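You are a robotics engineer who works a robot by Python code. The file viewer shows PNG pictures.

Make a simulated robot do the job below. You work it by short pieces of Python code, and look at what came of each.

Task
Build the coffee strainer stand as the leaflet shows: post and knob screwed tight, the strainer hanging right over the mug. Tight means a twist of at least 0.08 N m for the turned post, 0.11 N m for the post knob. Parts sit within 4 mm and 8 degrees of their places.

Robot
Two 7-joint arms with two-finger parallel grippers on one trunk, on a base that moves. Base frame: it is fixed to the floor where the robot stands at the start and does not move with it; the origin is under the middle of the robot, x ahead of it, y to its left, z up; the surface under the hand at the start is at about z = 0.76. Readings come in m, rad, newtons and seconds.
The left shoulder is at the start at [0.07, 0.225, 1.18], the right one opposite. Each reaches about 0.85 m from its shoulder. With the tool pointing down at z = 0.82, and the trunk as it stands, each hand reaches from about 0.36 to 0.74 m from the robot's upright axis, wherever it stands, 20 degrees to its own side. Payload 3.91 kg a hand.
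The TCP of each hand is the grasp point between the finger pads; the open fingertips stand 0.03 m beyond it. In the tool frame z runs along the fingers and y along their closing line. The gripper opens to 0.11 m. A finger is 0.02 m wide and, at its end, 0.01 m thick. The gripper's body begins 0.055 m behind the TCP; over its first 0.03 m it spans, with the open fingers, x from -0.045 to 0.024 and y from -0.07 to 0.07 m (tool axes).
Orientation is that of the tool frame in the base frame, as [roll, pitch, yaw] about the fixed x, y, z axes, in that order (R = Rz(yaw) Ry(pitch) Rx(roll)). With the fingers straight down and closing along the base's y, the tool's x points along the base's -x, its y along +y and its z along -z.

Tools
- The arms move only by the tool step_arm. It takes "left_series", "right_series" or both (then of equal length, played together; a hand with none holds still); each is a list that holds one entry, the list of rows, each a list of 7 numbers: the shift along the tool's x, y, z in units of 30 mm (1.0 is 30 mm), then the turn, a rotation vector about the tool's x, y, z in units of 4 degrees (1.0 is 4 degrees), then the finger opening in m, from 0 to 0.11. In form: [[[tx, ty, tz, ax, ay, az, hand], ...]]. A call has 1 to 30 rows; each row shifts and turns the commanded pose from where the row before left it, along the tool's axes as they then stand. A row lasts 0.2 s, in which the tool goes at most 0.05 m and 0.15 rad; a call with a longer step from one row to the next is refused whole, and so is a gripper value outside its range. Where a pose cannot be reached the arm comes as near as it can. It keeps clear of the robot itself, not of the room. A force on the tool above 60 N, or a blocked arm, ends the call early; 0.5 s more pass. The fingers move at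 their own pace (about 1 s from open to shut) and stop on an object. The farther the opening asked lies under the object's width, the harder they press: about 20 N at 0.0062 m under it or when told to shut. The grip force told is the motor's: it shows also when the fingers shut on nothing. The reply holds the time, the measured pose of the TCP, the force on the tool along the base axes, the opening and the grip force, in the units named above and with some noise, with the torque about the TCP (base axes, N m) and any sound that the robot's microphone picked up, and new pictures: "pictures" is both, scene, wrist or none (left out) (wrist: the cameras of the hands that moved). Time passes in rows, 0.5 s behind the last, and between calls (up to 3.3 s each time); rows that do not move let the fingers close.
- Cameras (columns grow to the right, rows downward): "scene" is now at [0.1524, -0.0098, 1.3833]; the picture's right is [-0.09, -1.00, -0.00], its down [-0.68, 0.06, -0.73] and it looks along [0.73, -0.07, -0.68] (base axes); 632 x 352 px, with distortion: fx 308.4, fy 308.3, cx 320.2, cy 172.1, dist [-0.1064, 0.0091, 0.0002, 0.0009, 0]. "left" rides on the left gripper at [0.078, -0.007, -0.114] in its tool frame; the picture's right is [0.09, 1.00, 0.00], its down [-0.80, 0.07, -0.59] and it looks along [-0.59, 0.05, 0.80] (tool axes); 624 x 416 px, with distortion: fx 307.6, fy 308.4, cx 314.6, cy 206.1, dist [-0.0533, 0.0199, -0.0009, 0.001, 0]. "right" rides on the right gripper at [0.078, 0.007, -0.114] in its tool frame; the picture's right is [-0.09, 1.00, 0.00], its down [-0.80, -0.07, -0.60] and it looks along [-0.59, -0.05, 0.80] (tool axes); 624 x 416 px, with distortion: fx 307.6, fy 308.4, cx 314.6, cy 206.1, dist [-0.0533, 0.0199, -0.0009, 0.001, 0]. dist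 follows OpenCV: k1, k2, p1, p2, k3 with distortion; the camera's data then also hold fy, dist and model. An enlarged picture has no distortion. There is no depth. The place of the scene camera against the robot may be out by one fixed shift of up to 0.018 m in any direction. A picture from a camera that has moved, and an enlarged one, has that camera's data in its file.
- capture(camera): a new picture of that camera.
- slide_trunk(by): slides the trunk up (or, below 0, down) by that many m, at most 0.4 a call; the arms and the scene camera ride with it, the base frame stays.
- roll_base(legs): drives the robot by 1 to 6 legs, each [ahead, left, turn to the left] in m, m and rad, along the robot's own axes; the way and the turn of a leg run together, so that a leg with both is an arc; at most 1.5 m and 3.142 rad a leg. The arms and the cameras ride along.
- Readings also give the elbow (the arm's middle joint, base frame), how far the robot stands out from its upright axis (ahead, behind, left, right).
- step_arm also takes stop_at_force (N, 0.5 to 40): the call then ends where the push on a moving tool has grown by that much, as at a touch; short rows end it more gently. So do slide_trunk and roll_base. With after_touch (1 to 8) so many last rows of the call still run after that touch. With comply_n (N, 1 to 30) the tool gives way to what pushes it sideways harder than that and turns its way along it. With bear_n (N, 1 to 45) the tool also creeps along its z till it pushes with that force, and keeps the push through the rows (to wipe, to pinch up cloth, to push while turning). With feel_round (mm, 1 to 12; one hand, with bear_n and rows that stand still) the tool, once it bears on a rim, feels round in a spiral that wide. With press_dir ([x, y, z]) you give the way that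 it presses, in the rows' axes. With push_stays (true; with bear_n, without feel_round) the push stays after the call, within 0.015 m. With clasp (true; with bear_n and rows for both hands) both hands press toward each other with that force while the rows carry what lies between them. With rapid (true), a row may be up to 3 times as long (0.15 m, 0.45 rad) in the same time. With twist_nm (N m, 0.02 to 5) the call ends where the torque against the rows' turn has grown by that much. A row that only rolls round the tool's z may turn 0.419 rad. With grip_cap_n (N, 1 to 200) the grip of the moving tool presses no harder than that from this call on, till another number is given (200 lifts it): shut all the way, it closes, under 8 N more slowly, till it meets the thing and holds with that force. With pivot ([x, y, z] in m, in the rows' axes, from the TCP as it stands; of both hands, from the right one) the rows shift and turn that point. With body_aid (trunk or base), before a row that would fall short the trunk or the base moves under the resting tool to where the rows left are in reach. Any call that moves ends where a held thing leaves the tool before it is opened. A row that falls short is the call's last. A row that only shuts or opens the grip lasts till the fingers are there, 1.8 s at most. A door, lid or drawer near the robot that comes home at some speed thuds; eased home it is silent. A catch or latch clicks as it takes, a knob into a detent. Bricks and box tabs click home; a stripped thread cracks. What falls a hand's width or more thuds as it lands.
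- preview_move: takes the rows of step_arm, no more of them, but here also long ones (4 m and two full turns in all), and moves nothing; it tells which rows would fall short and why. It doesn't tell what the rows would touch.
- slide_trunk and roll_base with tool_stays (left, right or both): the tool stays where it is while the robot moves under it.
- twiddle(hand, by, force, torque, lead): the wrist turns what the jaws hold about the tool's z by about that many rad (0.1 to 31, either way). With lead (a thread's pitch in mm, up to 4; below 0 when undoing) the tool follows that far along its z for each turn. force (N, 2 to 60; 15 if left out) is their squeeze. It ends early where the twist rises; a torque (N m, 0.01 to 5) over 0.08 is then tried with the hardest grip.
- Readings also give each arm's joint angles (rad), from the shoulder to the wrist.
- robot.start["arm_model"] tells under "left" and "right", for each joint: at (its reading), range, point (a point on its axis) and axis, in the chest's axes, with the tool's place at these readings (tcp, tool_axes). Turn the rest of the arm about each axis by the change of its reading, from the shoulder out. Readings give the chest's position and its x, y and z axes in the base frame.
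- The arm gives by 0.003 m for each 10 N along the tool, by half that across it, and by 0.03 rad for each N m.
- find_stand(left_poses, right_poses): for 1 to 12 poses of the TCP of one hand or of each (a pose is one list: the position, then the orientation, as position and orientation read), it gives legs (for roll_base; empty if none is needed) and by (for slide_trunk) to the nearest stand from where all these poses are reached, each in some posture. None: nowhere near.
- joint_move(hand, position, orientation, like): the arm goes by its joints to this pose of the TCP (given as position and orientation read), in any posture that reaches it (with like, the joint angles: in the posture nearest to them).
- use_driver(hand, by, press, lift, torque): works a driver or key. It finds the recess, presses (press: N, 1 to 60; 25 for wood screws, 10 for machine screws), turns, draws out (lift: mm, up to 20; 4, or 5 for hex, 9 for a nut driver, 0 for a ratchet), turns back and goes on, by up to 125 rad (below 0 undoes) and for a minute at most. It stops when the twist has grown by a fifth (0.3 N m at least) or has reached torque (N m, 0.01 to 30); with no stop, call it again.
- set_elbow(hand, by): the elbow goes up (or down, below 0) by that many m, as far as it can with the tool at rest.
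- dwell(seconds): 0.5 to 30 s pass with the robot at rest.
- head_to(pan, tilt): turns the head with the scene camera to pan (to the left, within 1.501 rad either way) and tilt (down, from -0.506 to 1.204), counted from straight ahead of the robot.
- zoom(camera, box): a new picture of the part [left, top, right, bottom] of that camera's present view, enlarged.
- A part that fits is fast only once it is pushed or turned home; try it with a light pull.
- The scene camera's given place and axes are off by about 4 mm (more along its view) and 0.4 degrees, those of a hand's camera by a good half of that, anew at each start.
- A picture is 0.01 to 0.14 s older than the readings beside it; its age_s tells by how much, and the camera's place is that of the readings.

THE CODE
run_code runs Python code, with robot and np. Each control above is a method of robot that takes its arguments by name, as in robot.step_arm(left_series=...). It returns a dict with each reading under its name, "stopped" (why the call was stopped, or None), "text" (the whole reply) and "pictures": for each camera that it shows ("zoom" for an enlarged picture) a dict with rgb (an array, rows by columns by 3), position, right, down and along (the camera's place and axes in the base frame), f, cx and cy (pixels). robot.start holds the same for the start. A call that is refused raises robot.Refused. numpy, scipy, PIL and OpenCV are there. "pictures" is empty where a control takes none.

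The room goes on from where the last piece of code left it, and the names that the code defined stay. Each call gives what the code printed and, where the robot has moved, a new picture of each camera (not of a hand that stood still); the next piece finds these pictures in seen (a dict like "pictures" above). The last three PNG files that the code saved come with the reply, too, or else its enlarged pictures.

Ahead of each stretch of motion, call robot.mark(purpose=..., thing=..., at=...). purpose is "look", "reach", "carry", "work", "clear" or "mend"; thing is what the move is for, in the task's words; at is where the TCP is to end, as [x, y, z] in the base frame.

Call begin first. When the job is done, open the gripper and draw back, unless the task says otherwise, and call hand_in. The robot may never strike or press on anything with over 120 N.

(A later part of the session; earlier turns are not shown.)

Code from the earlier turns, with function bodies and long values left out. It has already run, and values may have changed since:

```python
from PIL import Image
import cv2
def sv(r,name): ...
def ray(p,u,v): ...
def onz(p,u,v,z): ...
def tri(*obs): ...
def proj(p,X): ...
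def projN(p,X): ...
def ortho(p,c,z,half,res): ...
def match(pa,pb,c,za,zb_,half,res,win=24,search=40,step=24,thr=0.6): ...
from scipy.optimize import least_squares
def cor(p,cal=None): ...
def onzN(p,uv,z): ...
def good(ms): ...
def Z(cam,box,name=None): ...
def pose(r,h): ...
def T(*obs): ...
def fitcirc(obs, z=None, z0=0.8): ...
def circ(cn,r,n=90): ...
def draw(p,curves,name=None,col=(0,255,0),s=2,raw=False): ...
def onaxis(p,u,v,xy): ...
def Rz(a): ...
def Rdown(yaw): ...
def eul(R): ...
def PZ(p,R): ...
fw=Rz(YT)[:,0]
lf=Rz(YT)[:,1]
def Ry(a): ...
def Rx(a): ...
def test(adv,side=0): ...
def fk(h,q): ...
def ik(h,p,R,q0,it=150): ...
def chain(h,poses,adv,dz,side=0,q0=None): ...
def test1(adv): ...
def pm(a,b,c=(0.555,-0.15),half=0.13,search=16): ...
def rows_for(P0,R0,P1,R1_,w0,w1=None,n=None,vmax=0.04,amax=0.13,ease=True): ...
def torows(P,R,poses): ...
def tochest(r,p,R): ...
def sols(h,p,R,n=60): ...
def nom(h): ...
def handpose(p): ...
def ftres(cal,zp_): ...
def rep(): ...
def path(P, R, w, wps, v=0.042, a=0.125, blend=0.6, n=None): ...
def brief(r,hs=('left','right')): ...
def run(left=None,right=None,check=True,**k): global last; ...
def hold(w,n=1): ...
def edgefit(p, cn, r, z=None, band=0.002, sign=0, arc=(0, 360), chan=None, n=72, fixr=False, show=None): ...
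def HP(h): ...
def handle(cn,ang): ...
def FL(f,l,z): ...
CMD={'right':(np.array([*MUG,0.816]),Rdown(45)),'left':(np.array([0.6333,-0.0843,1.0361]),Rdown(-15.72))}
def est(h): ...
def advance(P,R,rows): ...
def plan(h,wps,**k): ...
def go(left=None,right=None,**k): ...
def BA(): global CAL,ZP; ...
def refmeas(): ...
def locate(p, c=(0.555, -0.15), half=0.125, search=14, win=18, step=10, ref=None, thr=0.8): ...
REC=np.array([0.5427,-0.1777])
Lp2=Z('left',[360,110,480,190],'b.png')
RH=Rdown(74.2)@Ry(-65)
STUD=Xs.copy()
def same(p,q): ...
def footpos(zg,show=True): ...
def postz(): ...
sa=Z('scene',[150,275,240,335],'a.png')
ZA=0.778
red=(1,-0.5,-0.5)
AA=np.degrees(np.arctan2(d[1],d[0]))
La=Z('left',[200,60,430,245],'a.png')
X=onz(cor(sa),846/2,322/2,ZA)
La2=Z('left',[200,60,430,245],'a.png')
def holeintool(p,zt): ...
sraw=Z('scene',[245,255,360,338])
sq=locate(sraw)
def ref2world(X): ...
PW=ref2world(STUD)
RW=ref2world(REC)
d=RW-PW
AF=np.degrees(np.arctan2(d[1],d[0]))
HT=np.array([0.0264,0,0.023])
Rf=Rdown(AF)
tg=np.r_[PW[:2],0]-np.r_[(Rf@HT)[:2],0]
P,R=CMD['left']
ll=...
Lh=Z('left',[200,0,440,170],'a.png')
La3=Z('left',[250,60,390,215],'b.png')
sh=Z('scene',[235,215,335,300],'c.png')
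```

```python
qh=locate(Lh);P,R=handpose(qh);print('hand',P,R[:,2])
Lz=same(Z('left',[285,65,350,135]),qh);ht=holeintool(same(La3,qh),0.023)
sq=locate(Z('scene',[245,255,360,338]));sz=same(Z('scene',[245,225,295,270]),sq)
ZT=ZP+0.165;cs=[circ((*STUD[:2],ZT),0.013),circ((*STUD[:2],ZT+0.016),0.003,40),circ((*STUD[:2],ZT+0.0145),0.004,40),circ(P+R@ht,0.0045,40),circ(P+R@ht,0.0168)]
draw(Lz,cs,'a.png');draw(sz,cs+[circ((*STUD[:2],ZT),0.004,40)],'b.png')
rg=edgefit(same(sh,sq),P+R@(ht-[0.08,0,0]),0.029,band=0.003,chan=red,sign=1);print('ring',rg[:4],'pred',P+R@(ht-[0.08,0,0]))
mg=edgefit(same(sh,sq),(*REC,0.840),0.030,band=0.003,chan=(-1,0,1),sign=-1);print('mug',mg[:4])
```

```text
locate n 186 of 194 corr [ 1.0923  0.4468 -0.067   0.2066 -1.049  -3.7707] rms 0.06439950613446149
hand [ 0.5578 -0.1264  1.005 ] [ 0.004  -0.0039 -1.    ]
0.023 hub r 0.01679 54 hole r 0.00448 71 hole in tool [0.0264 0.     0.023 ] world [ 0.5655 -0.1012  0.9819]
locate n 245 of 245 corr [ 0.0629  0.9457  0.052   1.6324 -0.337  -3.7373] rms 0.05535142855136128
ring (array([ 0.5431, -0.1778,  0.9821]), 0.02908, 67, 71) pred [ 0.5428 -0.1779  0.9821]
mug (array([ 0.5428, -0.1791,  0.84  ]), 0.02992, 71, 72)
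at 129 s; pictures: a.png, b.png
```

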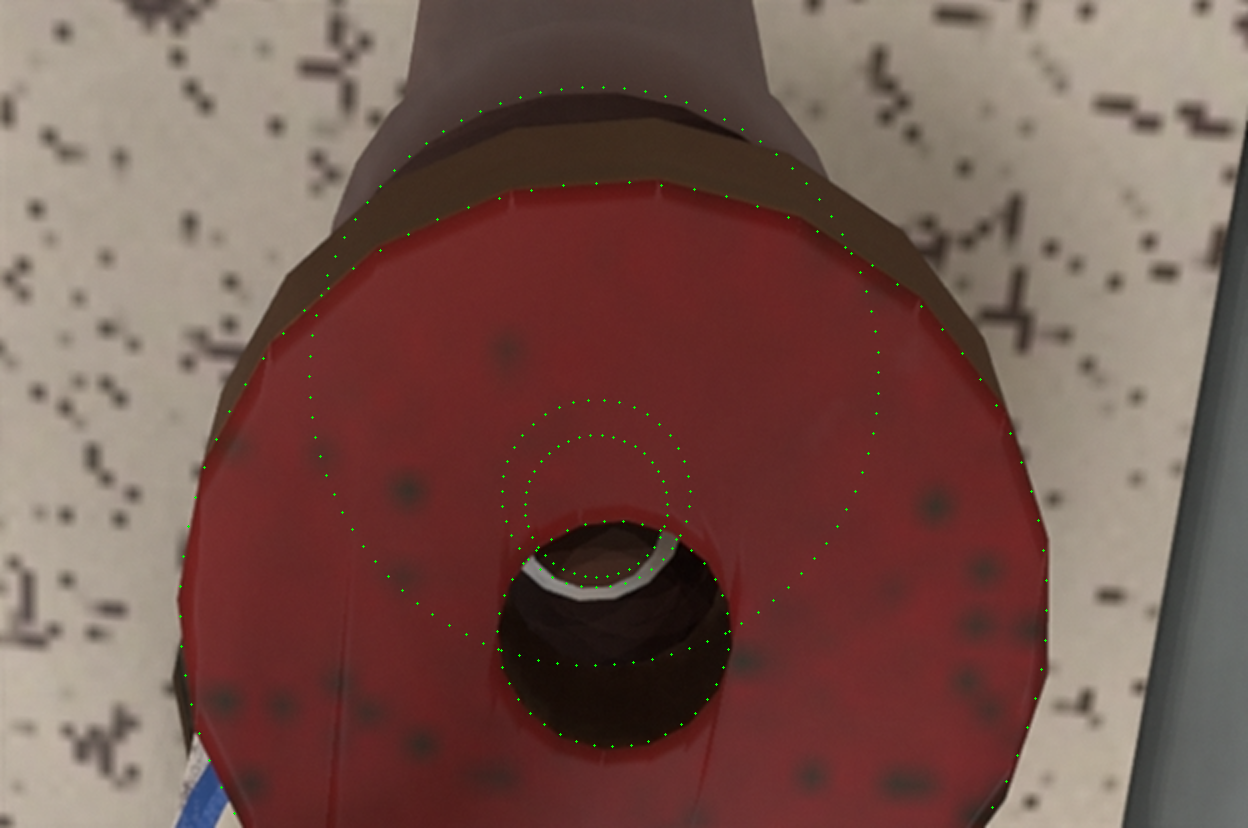

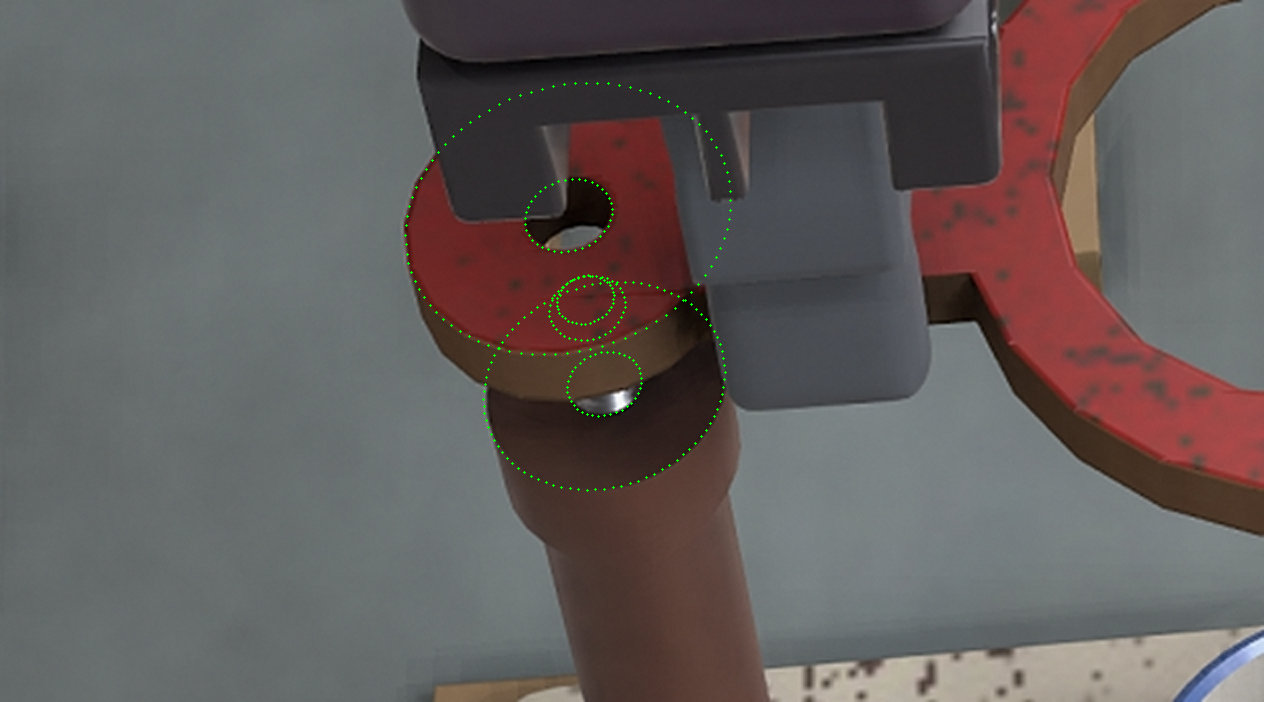

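```python
P,R=CMD['left'];d=np.array([-0.0009,0.0001,0])
ps=[(P+d+[0,0,-z],R,0.014) for z in(0.003,0.006,0.008,0.010,0.013,0.016,0.019,0.021,0.0225,0.024,0.0255,0.027)]
r=go(left=torows(P,R,ps),stop_at_force=2)
qh=locate(Z('left',[200,0,440,170]));P,R=handpose(qh);print('hand',P,R[:,2])
La4=same(Z('left',[250,60,390,215],'a.png'),qh);ht=holeintool(La4,0.023)
sq=locate(Z('scene',[245,255,360,338]));sh=same(Z('scene',[235,215,335,300],'b.png'),sq)
rg=edgefit(sh,P+R@(ht-[0.08,0,0]),0.029,band=0.003,chan=red,sign=1);print('ring',rg[:4],'pred',P+R@(ht-[0.08,0,0]))
```

```text
t 132.1 stopped: stopped in row 11 (left hand): the force on the tool changed by as much as was asked; the commanded pose now lies on the row's line, as far along as the tool got
left [ 0.5567 -0.1259  0.9839] yaw -106.3 z [ 0.001  -0.0024 -1.    ] F [-1.9, 0.2, -0.2] T [0.01, 0.06, -0.02] w 0.0209 g 20.2 q [ 2.12  0.27 -2.    1.78 -1.19  0.46  1.47]
  > left joints allow a turn about the tool's z of: [4.712, -1.571]
  > stopped in row 11 (left hand): the force on the tool changed by as much as was asked; the commanded pose now lies on the row's line, as far along as the tool got
  cmd [ 0.5573 -0.1268  0.9833] cam [ 0.558  -0.1277  0.9828]
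locate n 185 of 191 corr [ 0.5153  0.9648  0.3983  0.5803 -0.9829 -5.1274] rms 0.07045915778550188
hand [ 0.5582 -0.1266  0.9831] [ 0.0012 -0.0046 -1.    ]
0.023 hub r 0.01681 55 hole r 0.0049 66 hole in tool [ 0.0257 -0.0003  0.023 ] world [ 0.5653 -0.1019  0.96  ]
locate n 245 of 245 corr [-0.0102  0.9233  0.0807  1.6085 -0.3038 -3.5355] rms 0.05448708536268264
ring (array([ 0.543 , -0.1782,  0.9604]), 0.02909, 68, 72) pred [ 0.5425 -0.1786  0.9604]
at 132 s; pictures: scene, left, a.png, b.png
```

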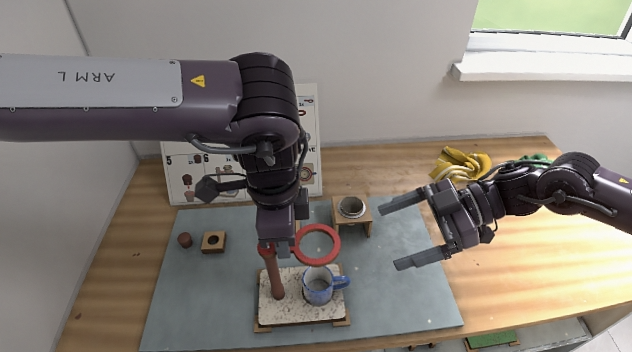

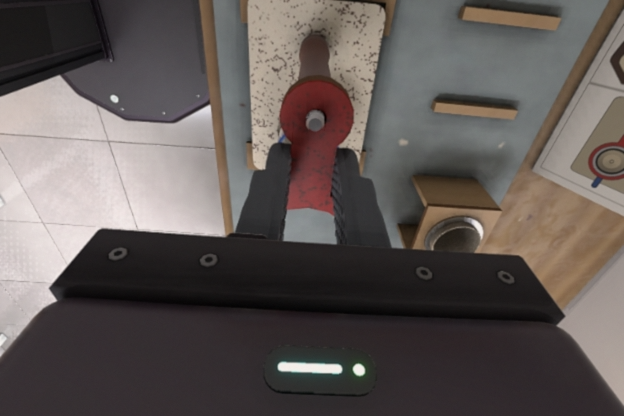

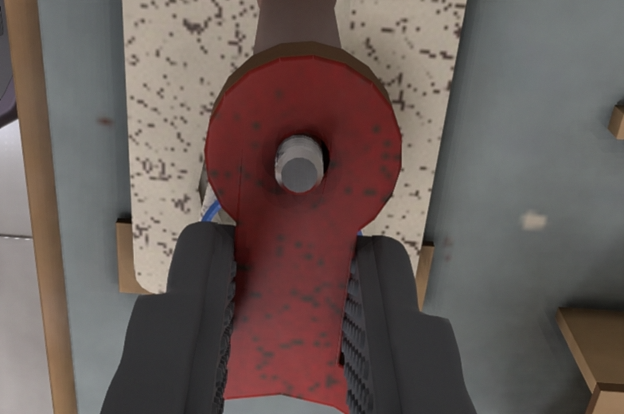

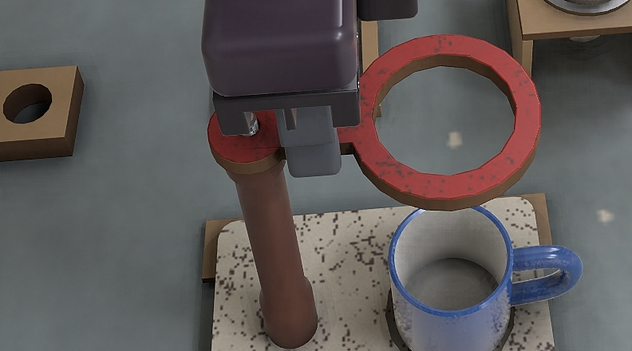

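```python
robot.mark(purpose='clear',thing='ring arm',at=[0.5575,-0.127,1.02])
r=go(left=[[0,-0.0004/0.03,0,0,0,0,0.024],[0,0,0,0,0,0,0.034],[0,0,0,0,0,0,0.044]],check=False)
sq=locate(Z('scene',[245,255,360,338]));sh=same(Z('scene',[235,215,335,300],'b.png'),sq)
La5=Z('left',[230,60,410,245],'a.png');Rr=Z('right',[220,40,420,240],'c.png')
for z in(0.950,0.955,0.960):
    rg=edgefit(sh,(*REC,z),0.029,band=0.005,chan=red,sign=1);print('ring',rg[:4])
```

```text
t 133.0 stopped: None
left [ 0.5569 -0.1258  0.9842] yaw -106.2 z [-0.0015  0.0004 -1.    ] F [0.6, -0.5, 0.1] T [-0.01, -0.01, -0.02] w 0.044 g 0.2 q [ 2.12  0.26 -2.    1.77 -1.2   0.46  1.47]
  > left joints allow a turn about the tool's z of: [4.712, -1.571]
  cmd [ 0.557  -0.1267  0.9833] cam [ 0.5575 -0.1279  0.9831]
locate n 242 of 243 corr [ 0.0523  0.8997  0.0711  1.6076 -0.3217 -3.5129] rms 0.049848676357538264
ring (array([ 0.5429, -0.1769,  0.95  ]), 0.0289, 16, 72)
ring (array([ 0.5404, -0.1762,  0.955 ]), 0.02851, 15, 72)
ring (array([ 0.5387, -0.1758,  0.96  ]), 0.02831, 25, 40)
at 133 s; pictures: scene, left, b.png, a.png, c.png
```

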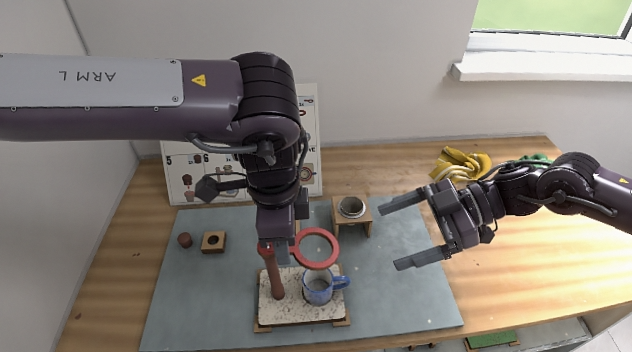

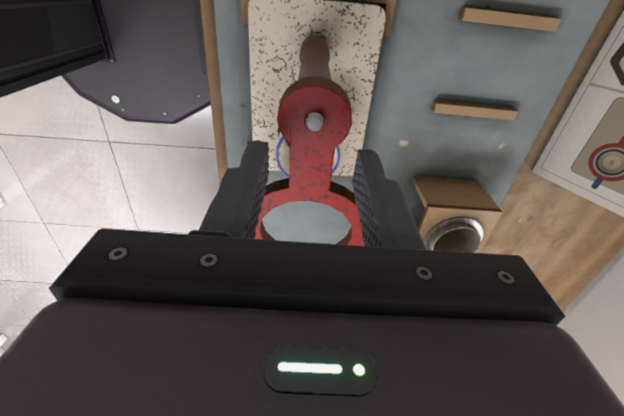

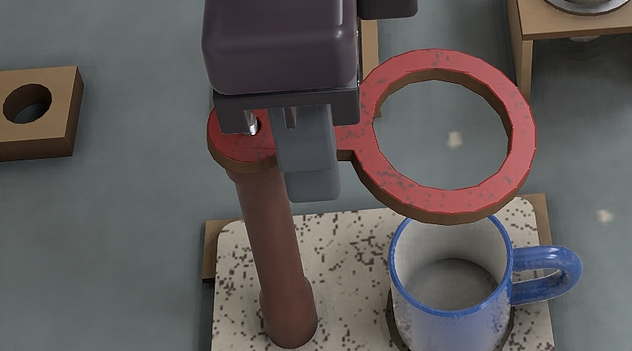

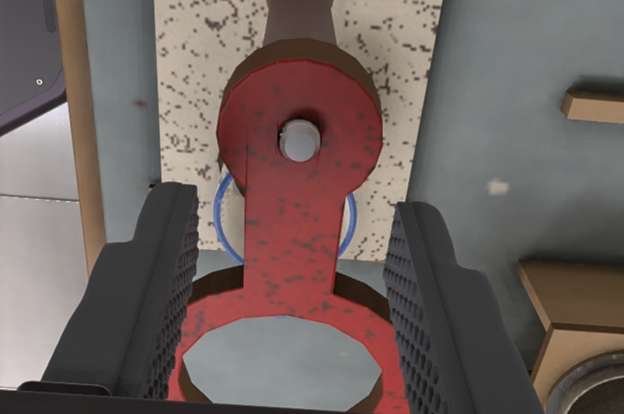

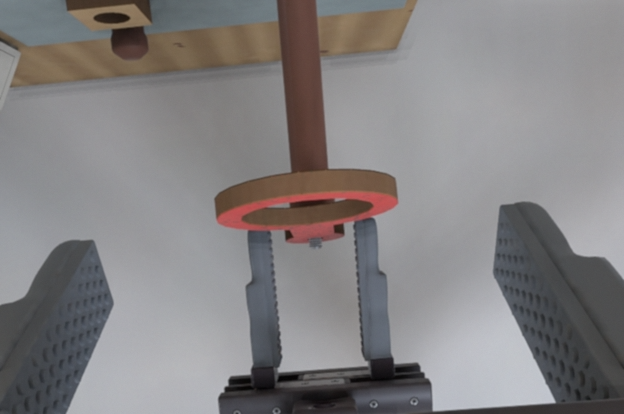

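```python
sk=Z('scene',[165,222,210,258],'a.png');KN=np.array([0.7738,0.0738]);ZM=0.7683
Rk=Z('right',[240,40,290,85],'b.png')
cs=[circ((*KN,ZM),0.0135,50),circ((*KN,ZM+0.014),0.016,50),circ((*KN,ZM+0.026),0.016,50),circ((*KN,ZM+0.032),0.008,30)]
Image.fromarray(np.hstack([draw(Lp2,cs,s=2)[200:700,600:1248],draw(sk,cs,s=2)[100:600,250:1000]])).save('a.png');draw(Rk,cs,'b.png')
Image.fromarray(np.array(Image.open('b.png'))[::-1,::-1]).save('b.png')
```

```text
at 133 s; pictures: a.png, b.png
```

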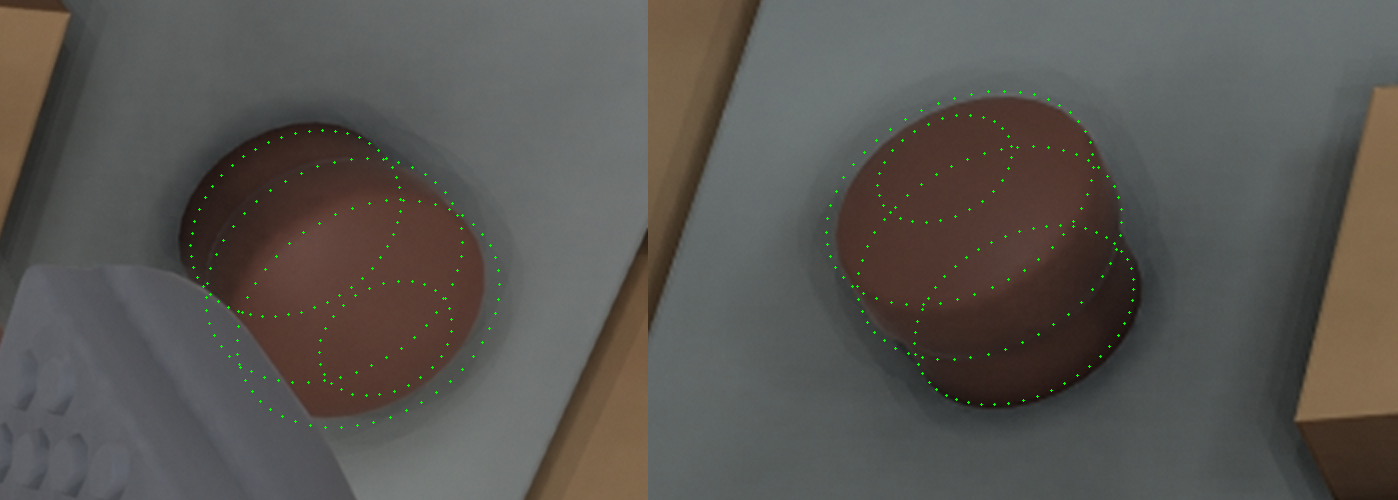

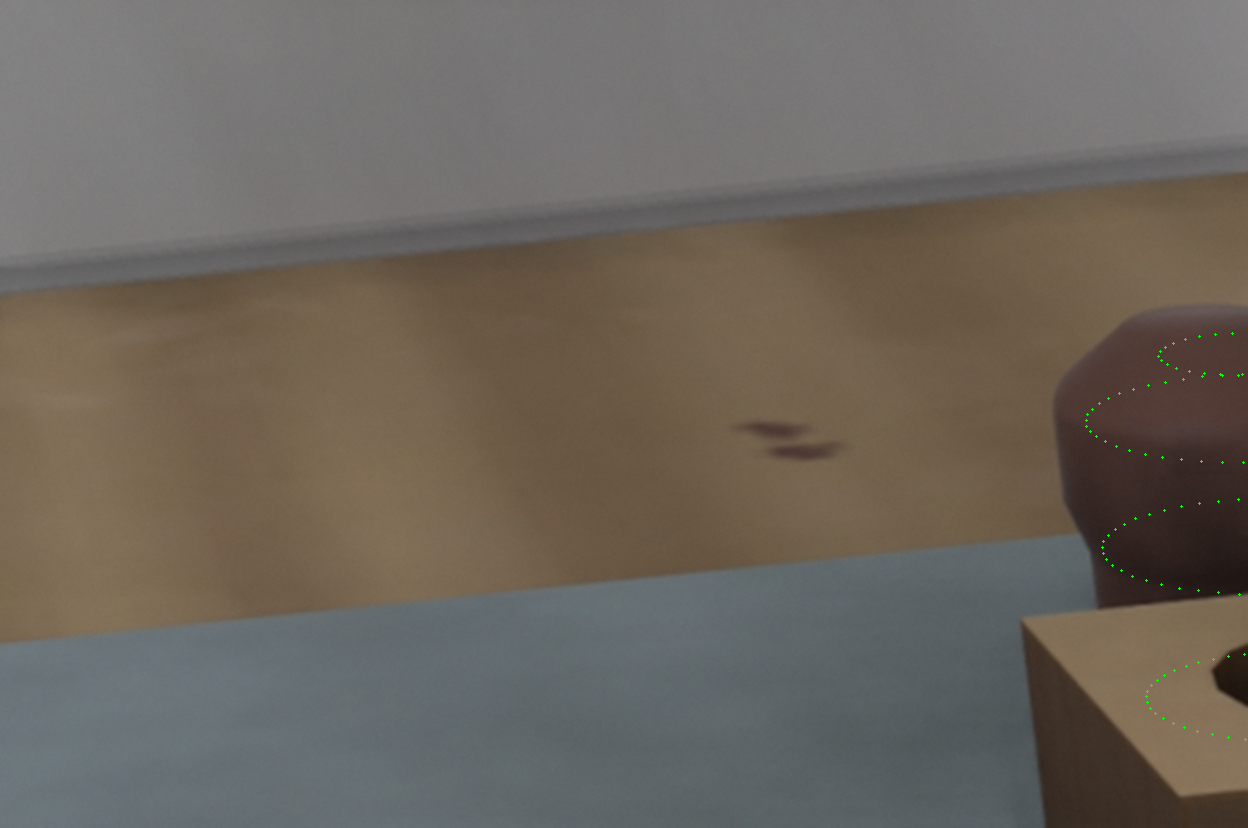

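```python
KN=np.array([0.7735,0.0731]);P,R=CMD['left'];RK=Rdown(-105.8)
ll=plan('left',[(P+[0,0,0.04],R,0.05,0.7),((0.62,-0.06,1.025),RK,0.055),((*(KN-[0.005,0.005]),0.90),RK,0.055),((*KN,0.85),RK,0.055),((*KN,0.8075),RK,0.055,0.6)],blend=0.5)
C=np.array([0.5428,-0.1788,0.951]);TH=C-0.012*RH[:,2]
rr=plan('right',[(TH-lf*0.07+[0,0,0.002],RH,0.10),(TH,RH,0.10,0.7)],v=0.025)
rr=hold(0.10,max(0,len(ll)-len(rr)))+rr
print(len(ll),len(rr),TH)
robot.mark(purpose='reach',thing='post knob',at=[*KN,0.8075])
r=go(left=ll,right=rr)
Lk=Z('left',[240,90,390,230],'a.png');sq=locate(Z('scene',[245,255,360,338]));sh=same(Z('scene',[245,205,375,300],'b.png'),sq);Rr=Z('right',[170,60,470,250],'c.png')
```

```text
14 14 [ 0.5398 -0.1893  0.9561]
t 136.9 stopped: None
left [0.7729 0.0743 0.8081] yaw -105.6 z [ 0.003   0.0012 -1.    ] F [-0.1, -0.9, -0.1] T [0.0, 0.01, 0.01] w 0.0539 g 0.0 q [ 1.64  0.49 -2.19  1.03 -1.08  0.34  0.61]
right [ 0.5401 -0.1911  0.9532] yaw 74.1 z [ 0.2471  0.8709 -0.4248] F [1.2, -0.4, 0.0] T [-0.01, -0.01, -0.01] w 0.1005 g 0.1 q [ 1.44  1.03 -1.76  1.94 -0.36  0.5   1.08]
  > left joints allow a turn about the tool's z of: [3.84, -2.618]
  > right joints allow a turn about the tool's z of: [2.094, -4.363]
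  cmd [0.7735 0.0731 0.8075] cam [0.774  0.074  0.8077]
  cmd [ 0.5398 -0.1893  0.9561] cam [ 0.5411 -0.1908  0.9538]
locate n 247 of 247 corr [ 0.0257  0.8493  0.0571  1.5878 -0.2903 -3.5382] rms 0.052689164320215705
at 137 s; pictures: scene, right, left, a.png, b.png, c.png
```

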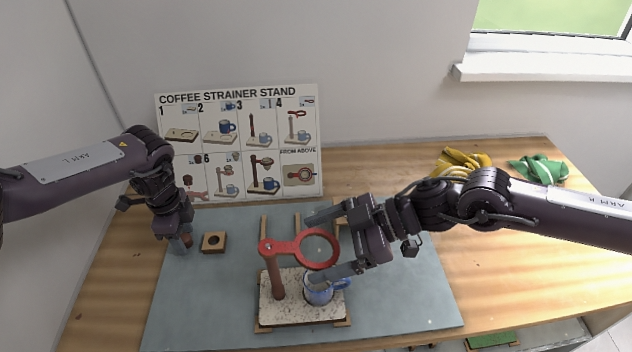

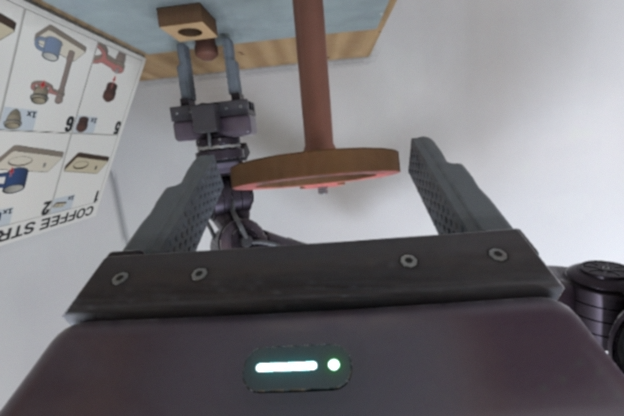

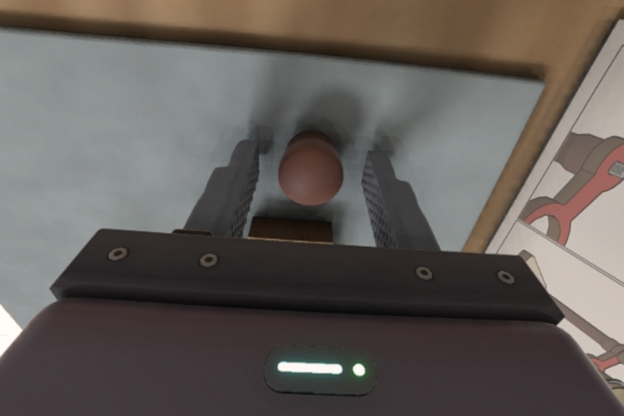

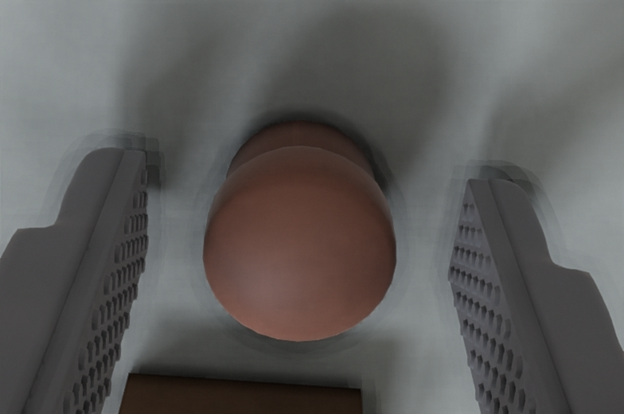

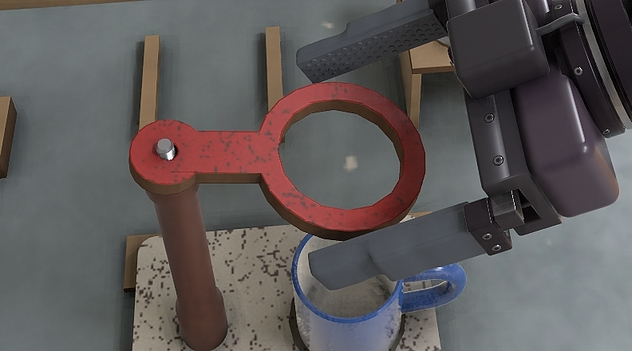

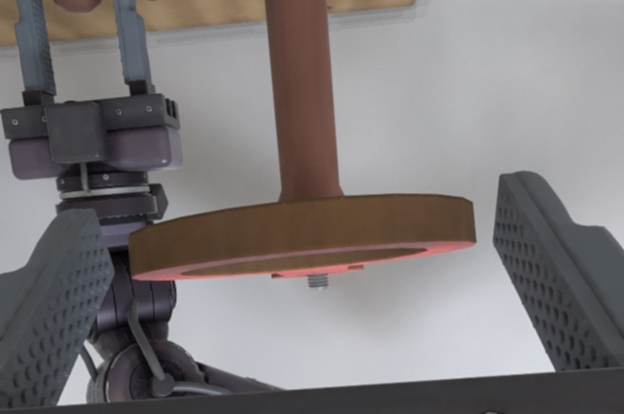

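```python
P,R=handpose(Lk)
for z in(0.766,0.768,0.770):
    e=edgefit(Lk,(*KN,z),0.014,band=0.003,arc=(25,125),chan=red,sign=-1,n=30,fixr=True);print('foot',e[:4],R.T@(e[0]-P))
for z in(0.790,0.792,0.794):
    e=edgefit(Lk,(*KN,z),0.0155,band=0.003,arc=(160,350),chan=red,sign=-1,n=40);print('head',e[:4],R.T@(e[0]-P))
# tilted ring
def ringpts(a,tilt,r,dz=0,n=90,hole=(0,0)):
    u=np.array([np.cos(a),np.sin(a),0]);v=np.array([-u[1],u[0],0]);u2=u*np.cos(tilt)-np.array([0,0,np.sin(tilt)]);nn=np.cross(u2,v)
    piv=np.array([0.5647+hole[0],-0.1011+hole[1],ZT])+u*0.013;c0=piv+u2*0.067+nn*(0.008+dz)
    t=np.linspace(0,2*np.pi,n);return c0+r*(np.cos(t)[:,None]*u2+np.sin(t)[:,None]*v),c0
def tiltedges(p,a,tilt,r,sign):
    q=cor(p);I=cv2.GaussianBlur(p['rgb'].astype(np.float32),(0,0),1)@np.array(red,np.float32);C_,c0=ringpts(a,tilt,r);out=[];ss=np.linspace(-.003,.003,41)
    for X in C_:
        uv=projN(q,X+ss[:,None]*(X-c0)/r).astype(np.float32);g=np.gradient(cv2.remap(I,uv[None,:,0],uv[None,:,1],1)[0])*sign
        if 0<g.argmax()<40 and g.max()>2: out.append(uv[g.argmax()])
    return np.array(out)
def fitring(p,a,tilt):
    U=[(tiltedges(p,a,tilt,0.029,1),0.029),(tiltedges(p,a,tilt,0.0397,-1),0.0397)];q=cor(p)
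    def res(x):
        out=[]
        for uv,r_ in U:
            C_,c0=ringpts(x[0],x[1],r_,n=5);nn=np.cross(C_[0]-c0,C_[1]-c0)
            for u_,v_ in uv:
                o,d=ray(q,u_,v_);X=o+d*((c0-o)@nn)/(d@nn);out.append(np.linalg.norm(X-c0)-r_)
        return np.array(out)
    s=least_squares(res,[a,tilt],loss='cauchy',f_scale=0.0003);print('ring dir,tilt',np.degrees(s.x),ringpts(*s.x,0.03)[1],np.median(np.abs(s.fun)));return s.x
x=fitring(sh,np.radians(-105.8),np.radians(8))
Pr,Rr_=handpose(Rr)
tips=[Pr+Rr_@np.array([a,b,0.03]) for a in(-.01,.01) for b in(-.05,.05)]
draw(sh,[ringpts(*x,0.029)[0],ringpts(*x,0.0397)[0],np.array(tips)],'a.png');draw(Rr,[ringpts(*x,0.0397)[0],ringpts(*x,0.0397,-0.008)[0],np.array(tips),circ((0.5647,-0.1011,ZT+0.016),0.003,20)],'b.png')
print('ring in right tool',Rr_.T@(ringpts(*x,0.03,-0.004)[1]-Pr))
```

```text
foot (array([0.7734, 0.0732, 0.766 ]), 0.014, 30, 30) [-0.001  -0.0006  0.0417]
foot (array([0.7736, 0.074 , 0.768 ]), 0.014, 30, 30) [-0.0002 -0.0006  0.0397]
foot (array([0.7738, 0.0747, 0.77  ]), 0.014, 30, 30) [ 0.0006 -0.0007  0.0377]
head (array([0.7732, 0.0718, 0.79  ]), 0.01601, 40, 40) [-0.0023 -0.0003  0.0177]
head (array([0.7734, 0.0729, 0.792 ]), 0.01575, 40, 40) [-0.0012 -0.0004  0.0157]
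head (array([0.7736, 0.0741, 0.794 ]), 0.01549, 40, 40) [ 0.     -0.0005  0.0137]
ring dir,tilt [-103.39     11.2548] [ 0.5461 -0.1792  0.9461] 0.0005055103223866528
ring in right tool [ 0.0048 -0.0017  0.017 ]
at 137 s; pictures: a.png, b.png
```

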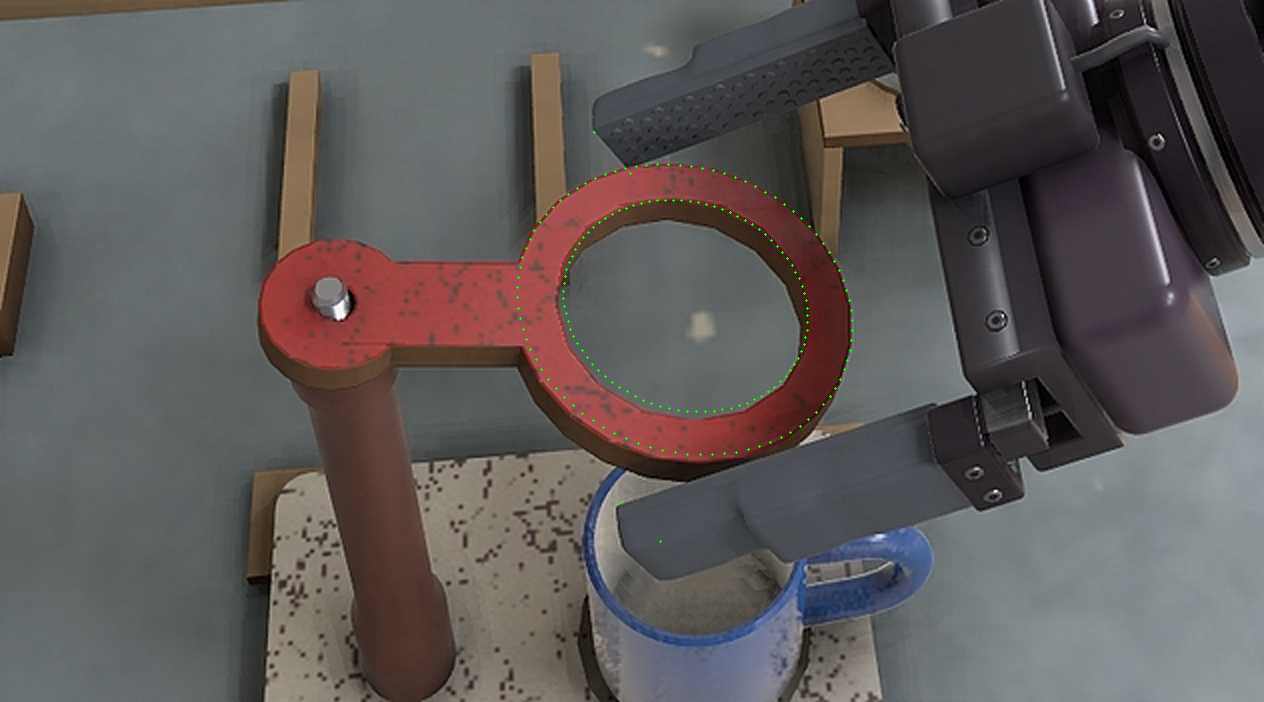

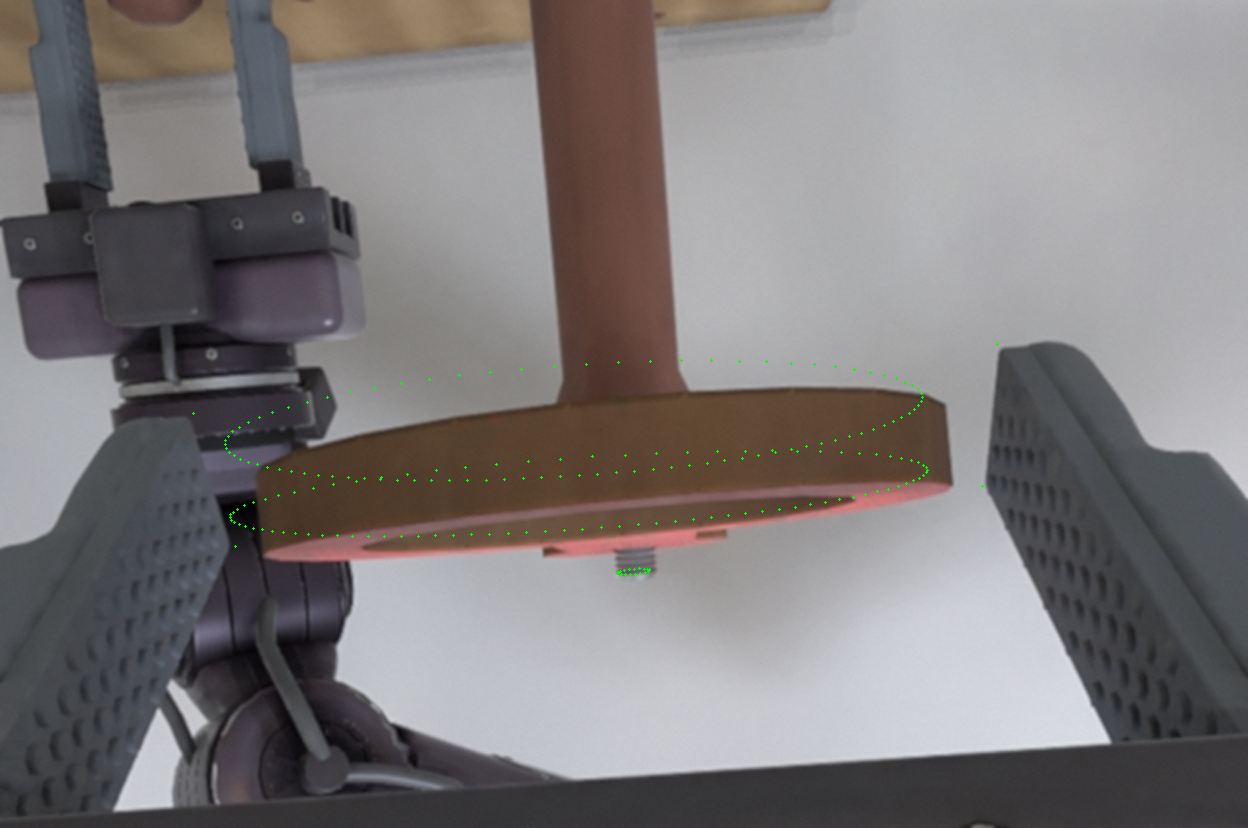

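```python
P,R=CMD['right'];d=-fw*0.001+np.array([0,0,0.002])
rr=torows(P,R,[(P+d,R,0.090),(P+d,R,0.081),(P+d,R,0.081)])
ll=[[0,-0.0005/0.03,0,0,0,0,0.04]]+hold(0.024,2)
r=go(left=ll,right=rr,check=False)
Lk2=Z('left',[240,90,390,230],'a.png');sh=Z('scene',[245,205,375,300],'b.png');Rr=Z('right',[170,60,470,250],'c.png')
def knobintool(p):
    P,R=handpose(p)
    e=edgefit(p,P+R@np.array([0,0,0.0395]),0.014,band=0.002,arc=(35,115),chan=red,sign=-1,n=30,fixr=True);print('foot',e[:4],R.T@(e[0]-P))
    e=edgefit(p,P+R@np.array([0,0,0.0137]),0.0155,band=0.002,arc=(190,320),chan=red,sign=-1,n=40,fixr=True);print('head',e[:4],R.T@(e[0]-P))
knobintool(Lk2)
```

```text
t 139.1 stopped: None
left [0.7725 0.0738 0.8083] yaw -105.6 z [ 0.0021  0.0015 -1.    ] F [0.0, 0.1, 0.5] T [0.01, -0.01, 0.0] w 0.0306 g 19.2 q [ 1.64  0.49 -2.19  1.03 -1.08  0.34  0.61]
right [ 0.5394 -0.1881  0.9552] yaw 74.1 z [ 0.2476  0.8712 -0.4239] F [0.0, 0.3, 0.0] T [-0.01, 0.0, 0.0] w 0.0812 g 0.1 q [ 1.44  1.03 -1.76  1.95 -0.37  0.49  1.08]
  > left joints allow a turn about the tool's z of: [3.84, -2.618]
  > right joints allow a turn about the tool's z of: [2.094, -4.363]
  cmd [0.773  0.0732 0.8075] cam [0.7738 0.0739 0.8073]
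  cmd [ 0.5389 -0.189   0.9581] cam [ 0.5395 -0.19    0.9562]
foot (array([0.7738, 0.0736, 0.7678]), 0.014, 30, 30) [-0.0004  0.      0.0395]
head (array([0.7738, 0.0736, 0.7936]), 0.0155, 40, 40) [-0.0004  0.0001  0.0137]
at 139 s; pictures: scene, right, left, a.png, b.png, c.png
```

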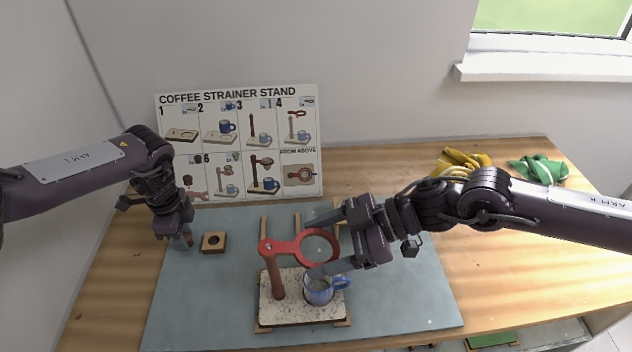

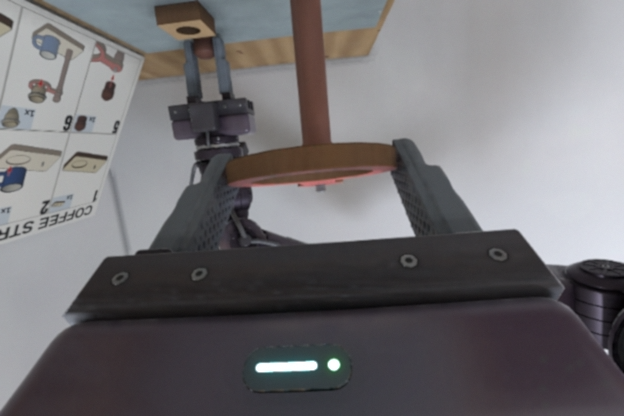

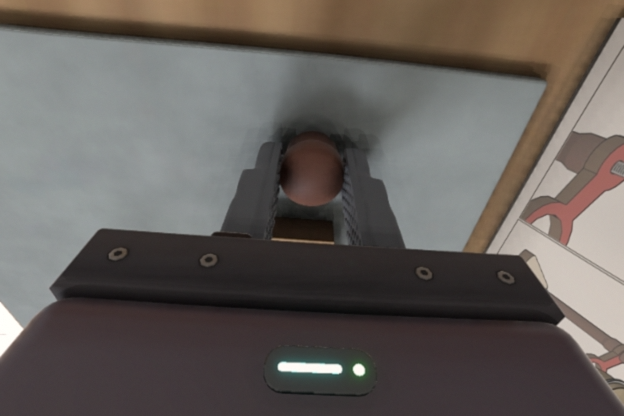

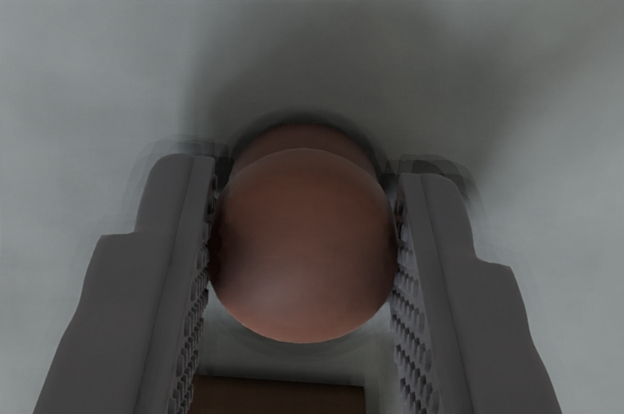

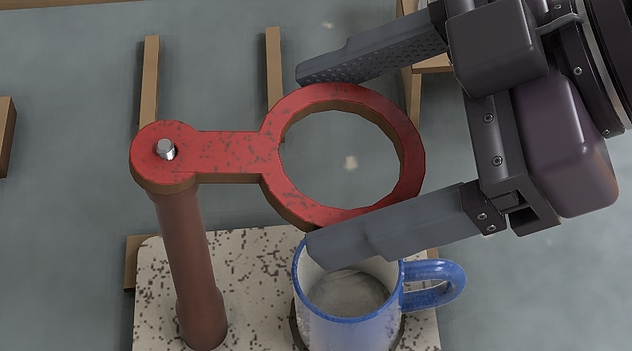

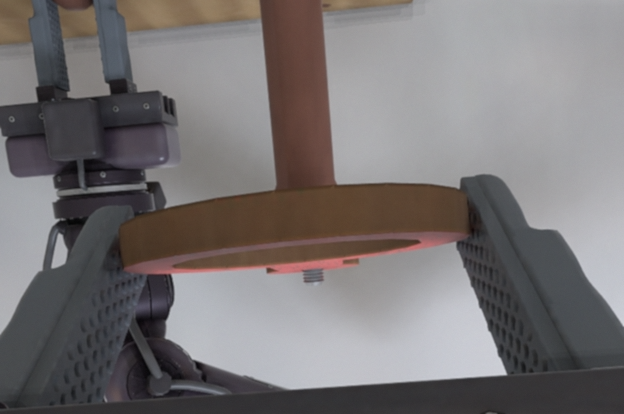

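```python
P,R=CMD['left'];tg=np.array([0.5645,-0.1015,0])
ll=plan('left',[(P+[0,0,0.06],R,0.024,0.7),((0.66,-0.02,1.02),RK,0.024),(tg+[0,0,1.032],RK,0.024),(tg+[0,0,1.015],RK,0.024,0.4)],blend=0.5)
robot.mark(purpose='carry',thing='post knob',at=[*tg[:2],1.003])
r=go(left=ll)
qh=locate(Z('left',[200,0,440,170]));P,R=handpose(qh);print('hand',P,R[:,2])
Lk3=same(Z('left',[250,80,380,220]),qh);knobintool(Lk3)
sq=locate(Z('scene',[245,255,360,338]));sz=same(Z('scene',[245,220,295,265]),sq)
Rr=Z('right',[270,130,370,230])
ST=np.array([0.5647,-0.1011])
cs=[circ((*ST,ZT),0.013),circ((*ST,ZT+0.016),0.003,40),circ(P+R@np.array([-0.0004,0,0.0395]),0.014)]
_=draw(Lk3,cs,'a.png');_=draw(sz,cs,'b.png');_=draw(Rr,cs,'c.png')
```

```text
t 142.2 stopped: None
left [ 0.5632 -0.1016  1.0127] yaw -105.6 z [ 0.0011  0.0018 -1.    ] F [-0.2, 0.2, -0.4] T [-0.01, 0.0, 0.0] w 0.0306 g 19.4 q [ 2.23  0.33 -2.04  1.82 -1.19  0.53  1.45]
  > left joints allow a turn about the tool's z of: [4.712, -1.571]
  cmd [ 0.5645 -0.1015  1.015 ] cam [ 0.5628 -0.1025  1.0124]
locate n 232 of 232 corr [ 1.8175  0.7131  1.2256  0.0831 -1.9226 -4.3368] rms 0.060934161277677375
hand [ 0.5645 -0.1017  1.0136] [ 0.0024  0.0007 -1.    ]
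foot (array([ 0.5646, -0.1022,  0.9741]), 0.014, 17, 29) [-0.0005  0.0001  0.0395]
head (array([ 0.5634, -0.1028,  0.9999]), 0.0155, 17, 29) [-0.0014 -0.0007  0.0137]
locate n 247 of 247 corr [ 0.1461  0.8948  0.0032  1.6169 -0.3416 -3.4309] rms 0.05313130235511898
at 142 s; pictures: scene, left, a.png, b.png, c.png
```

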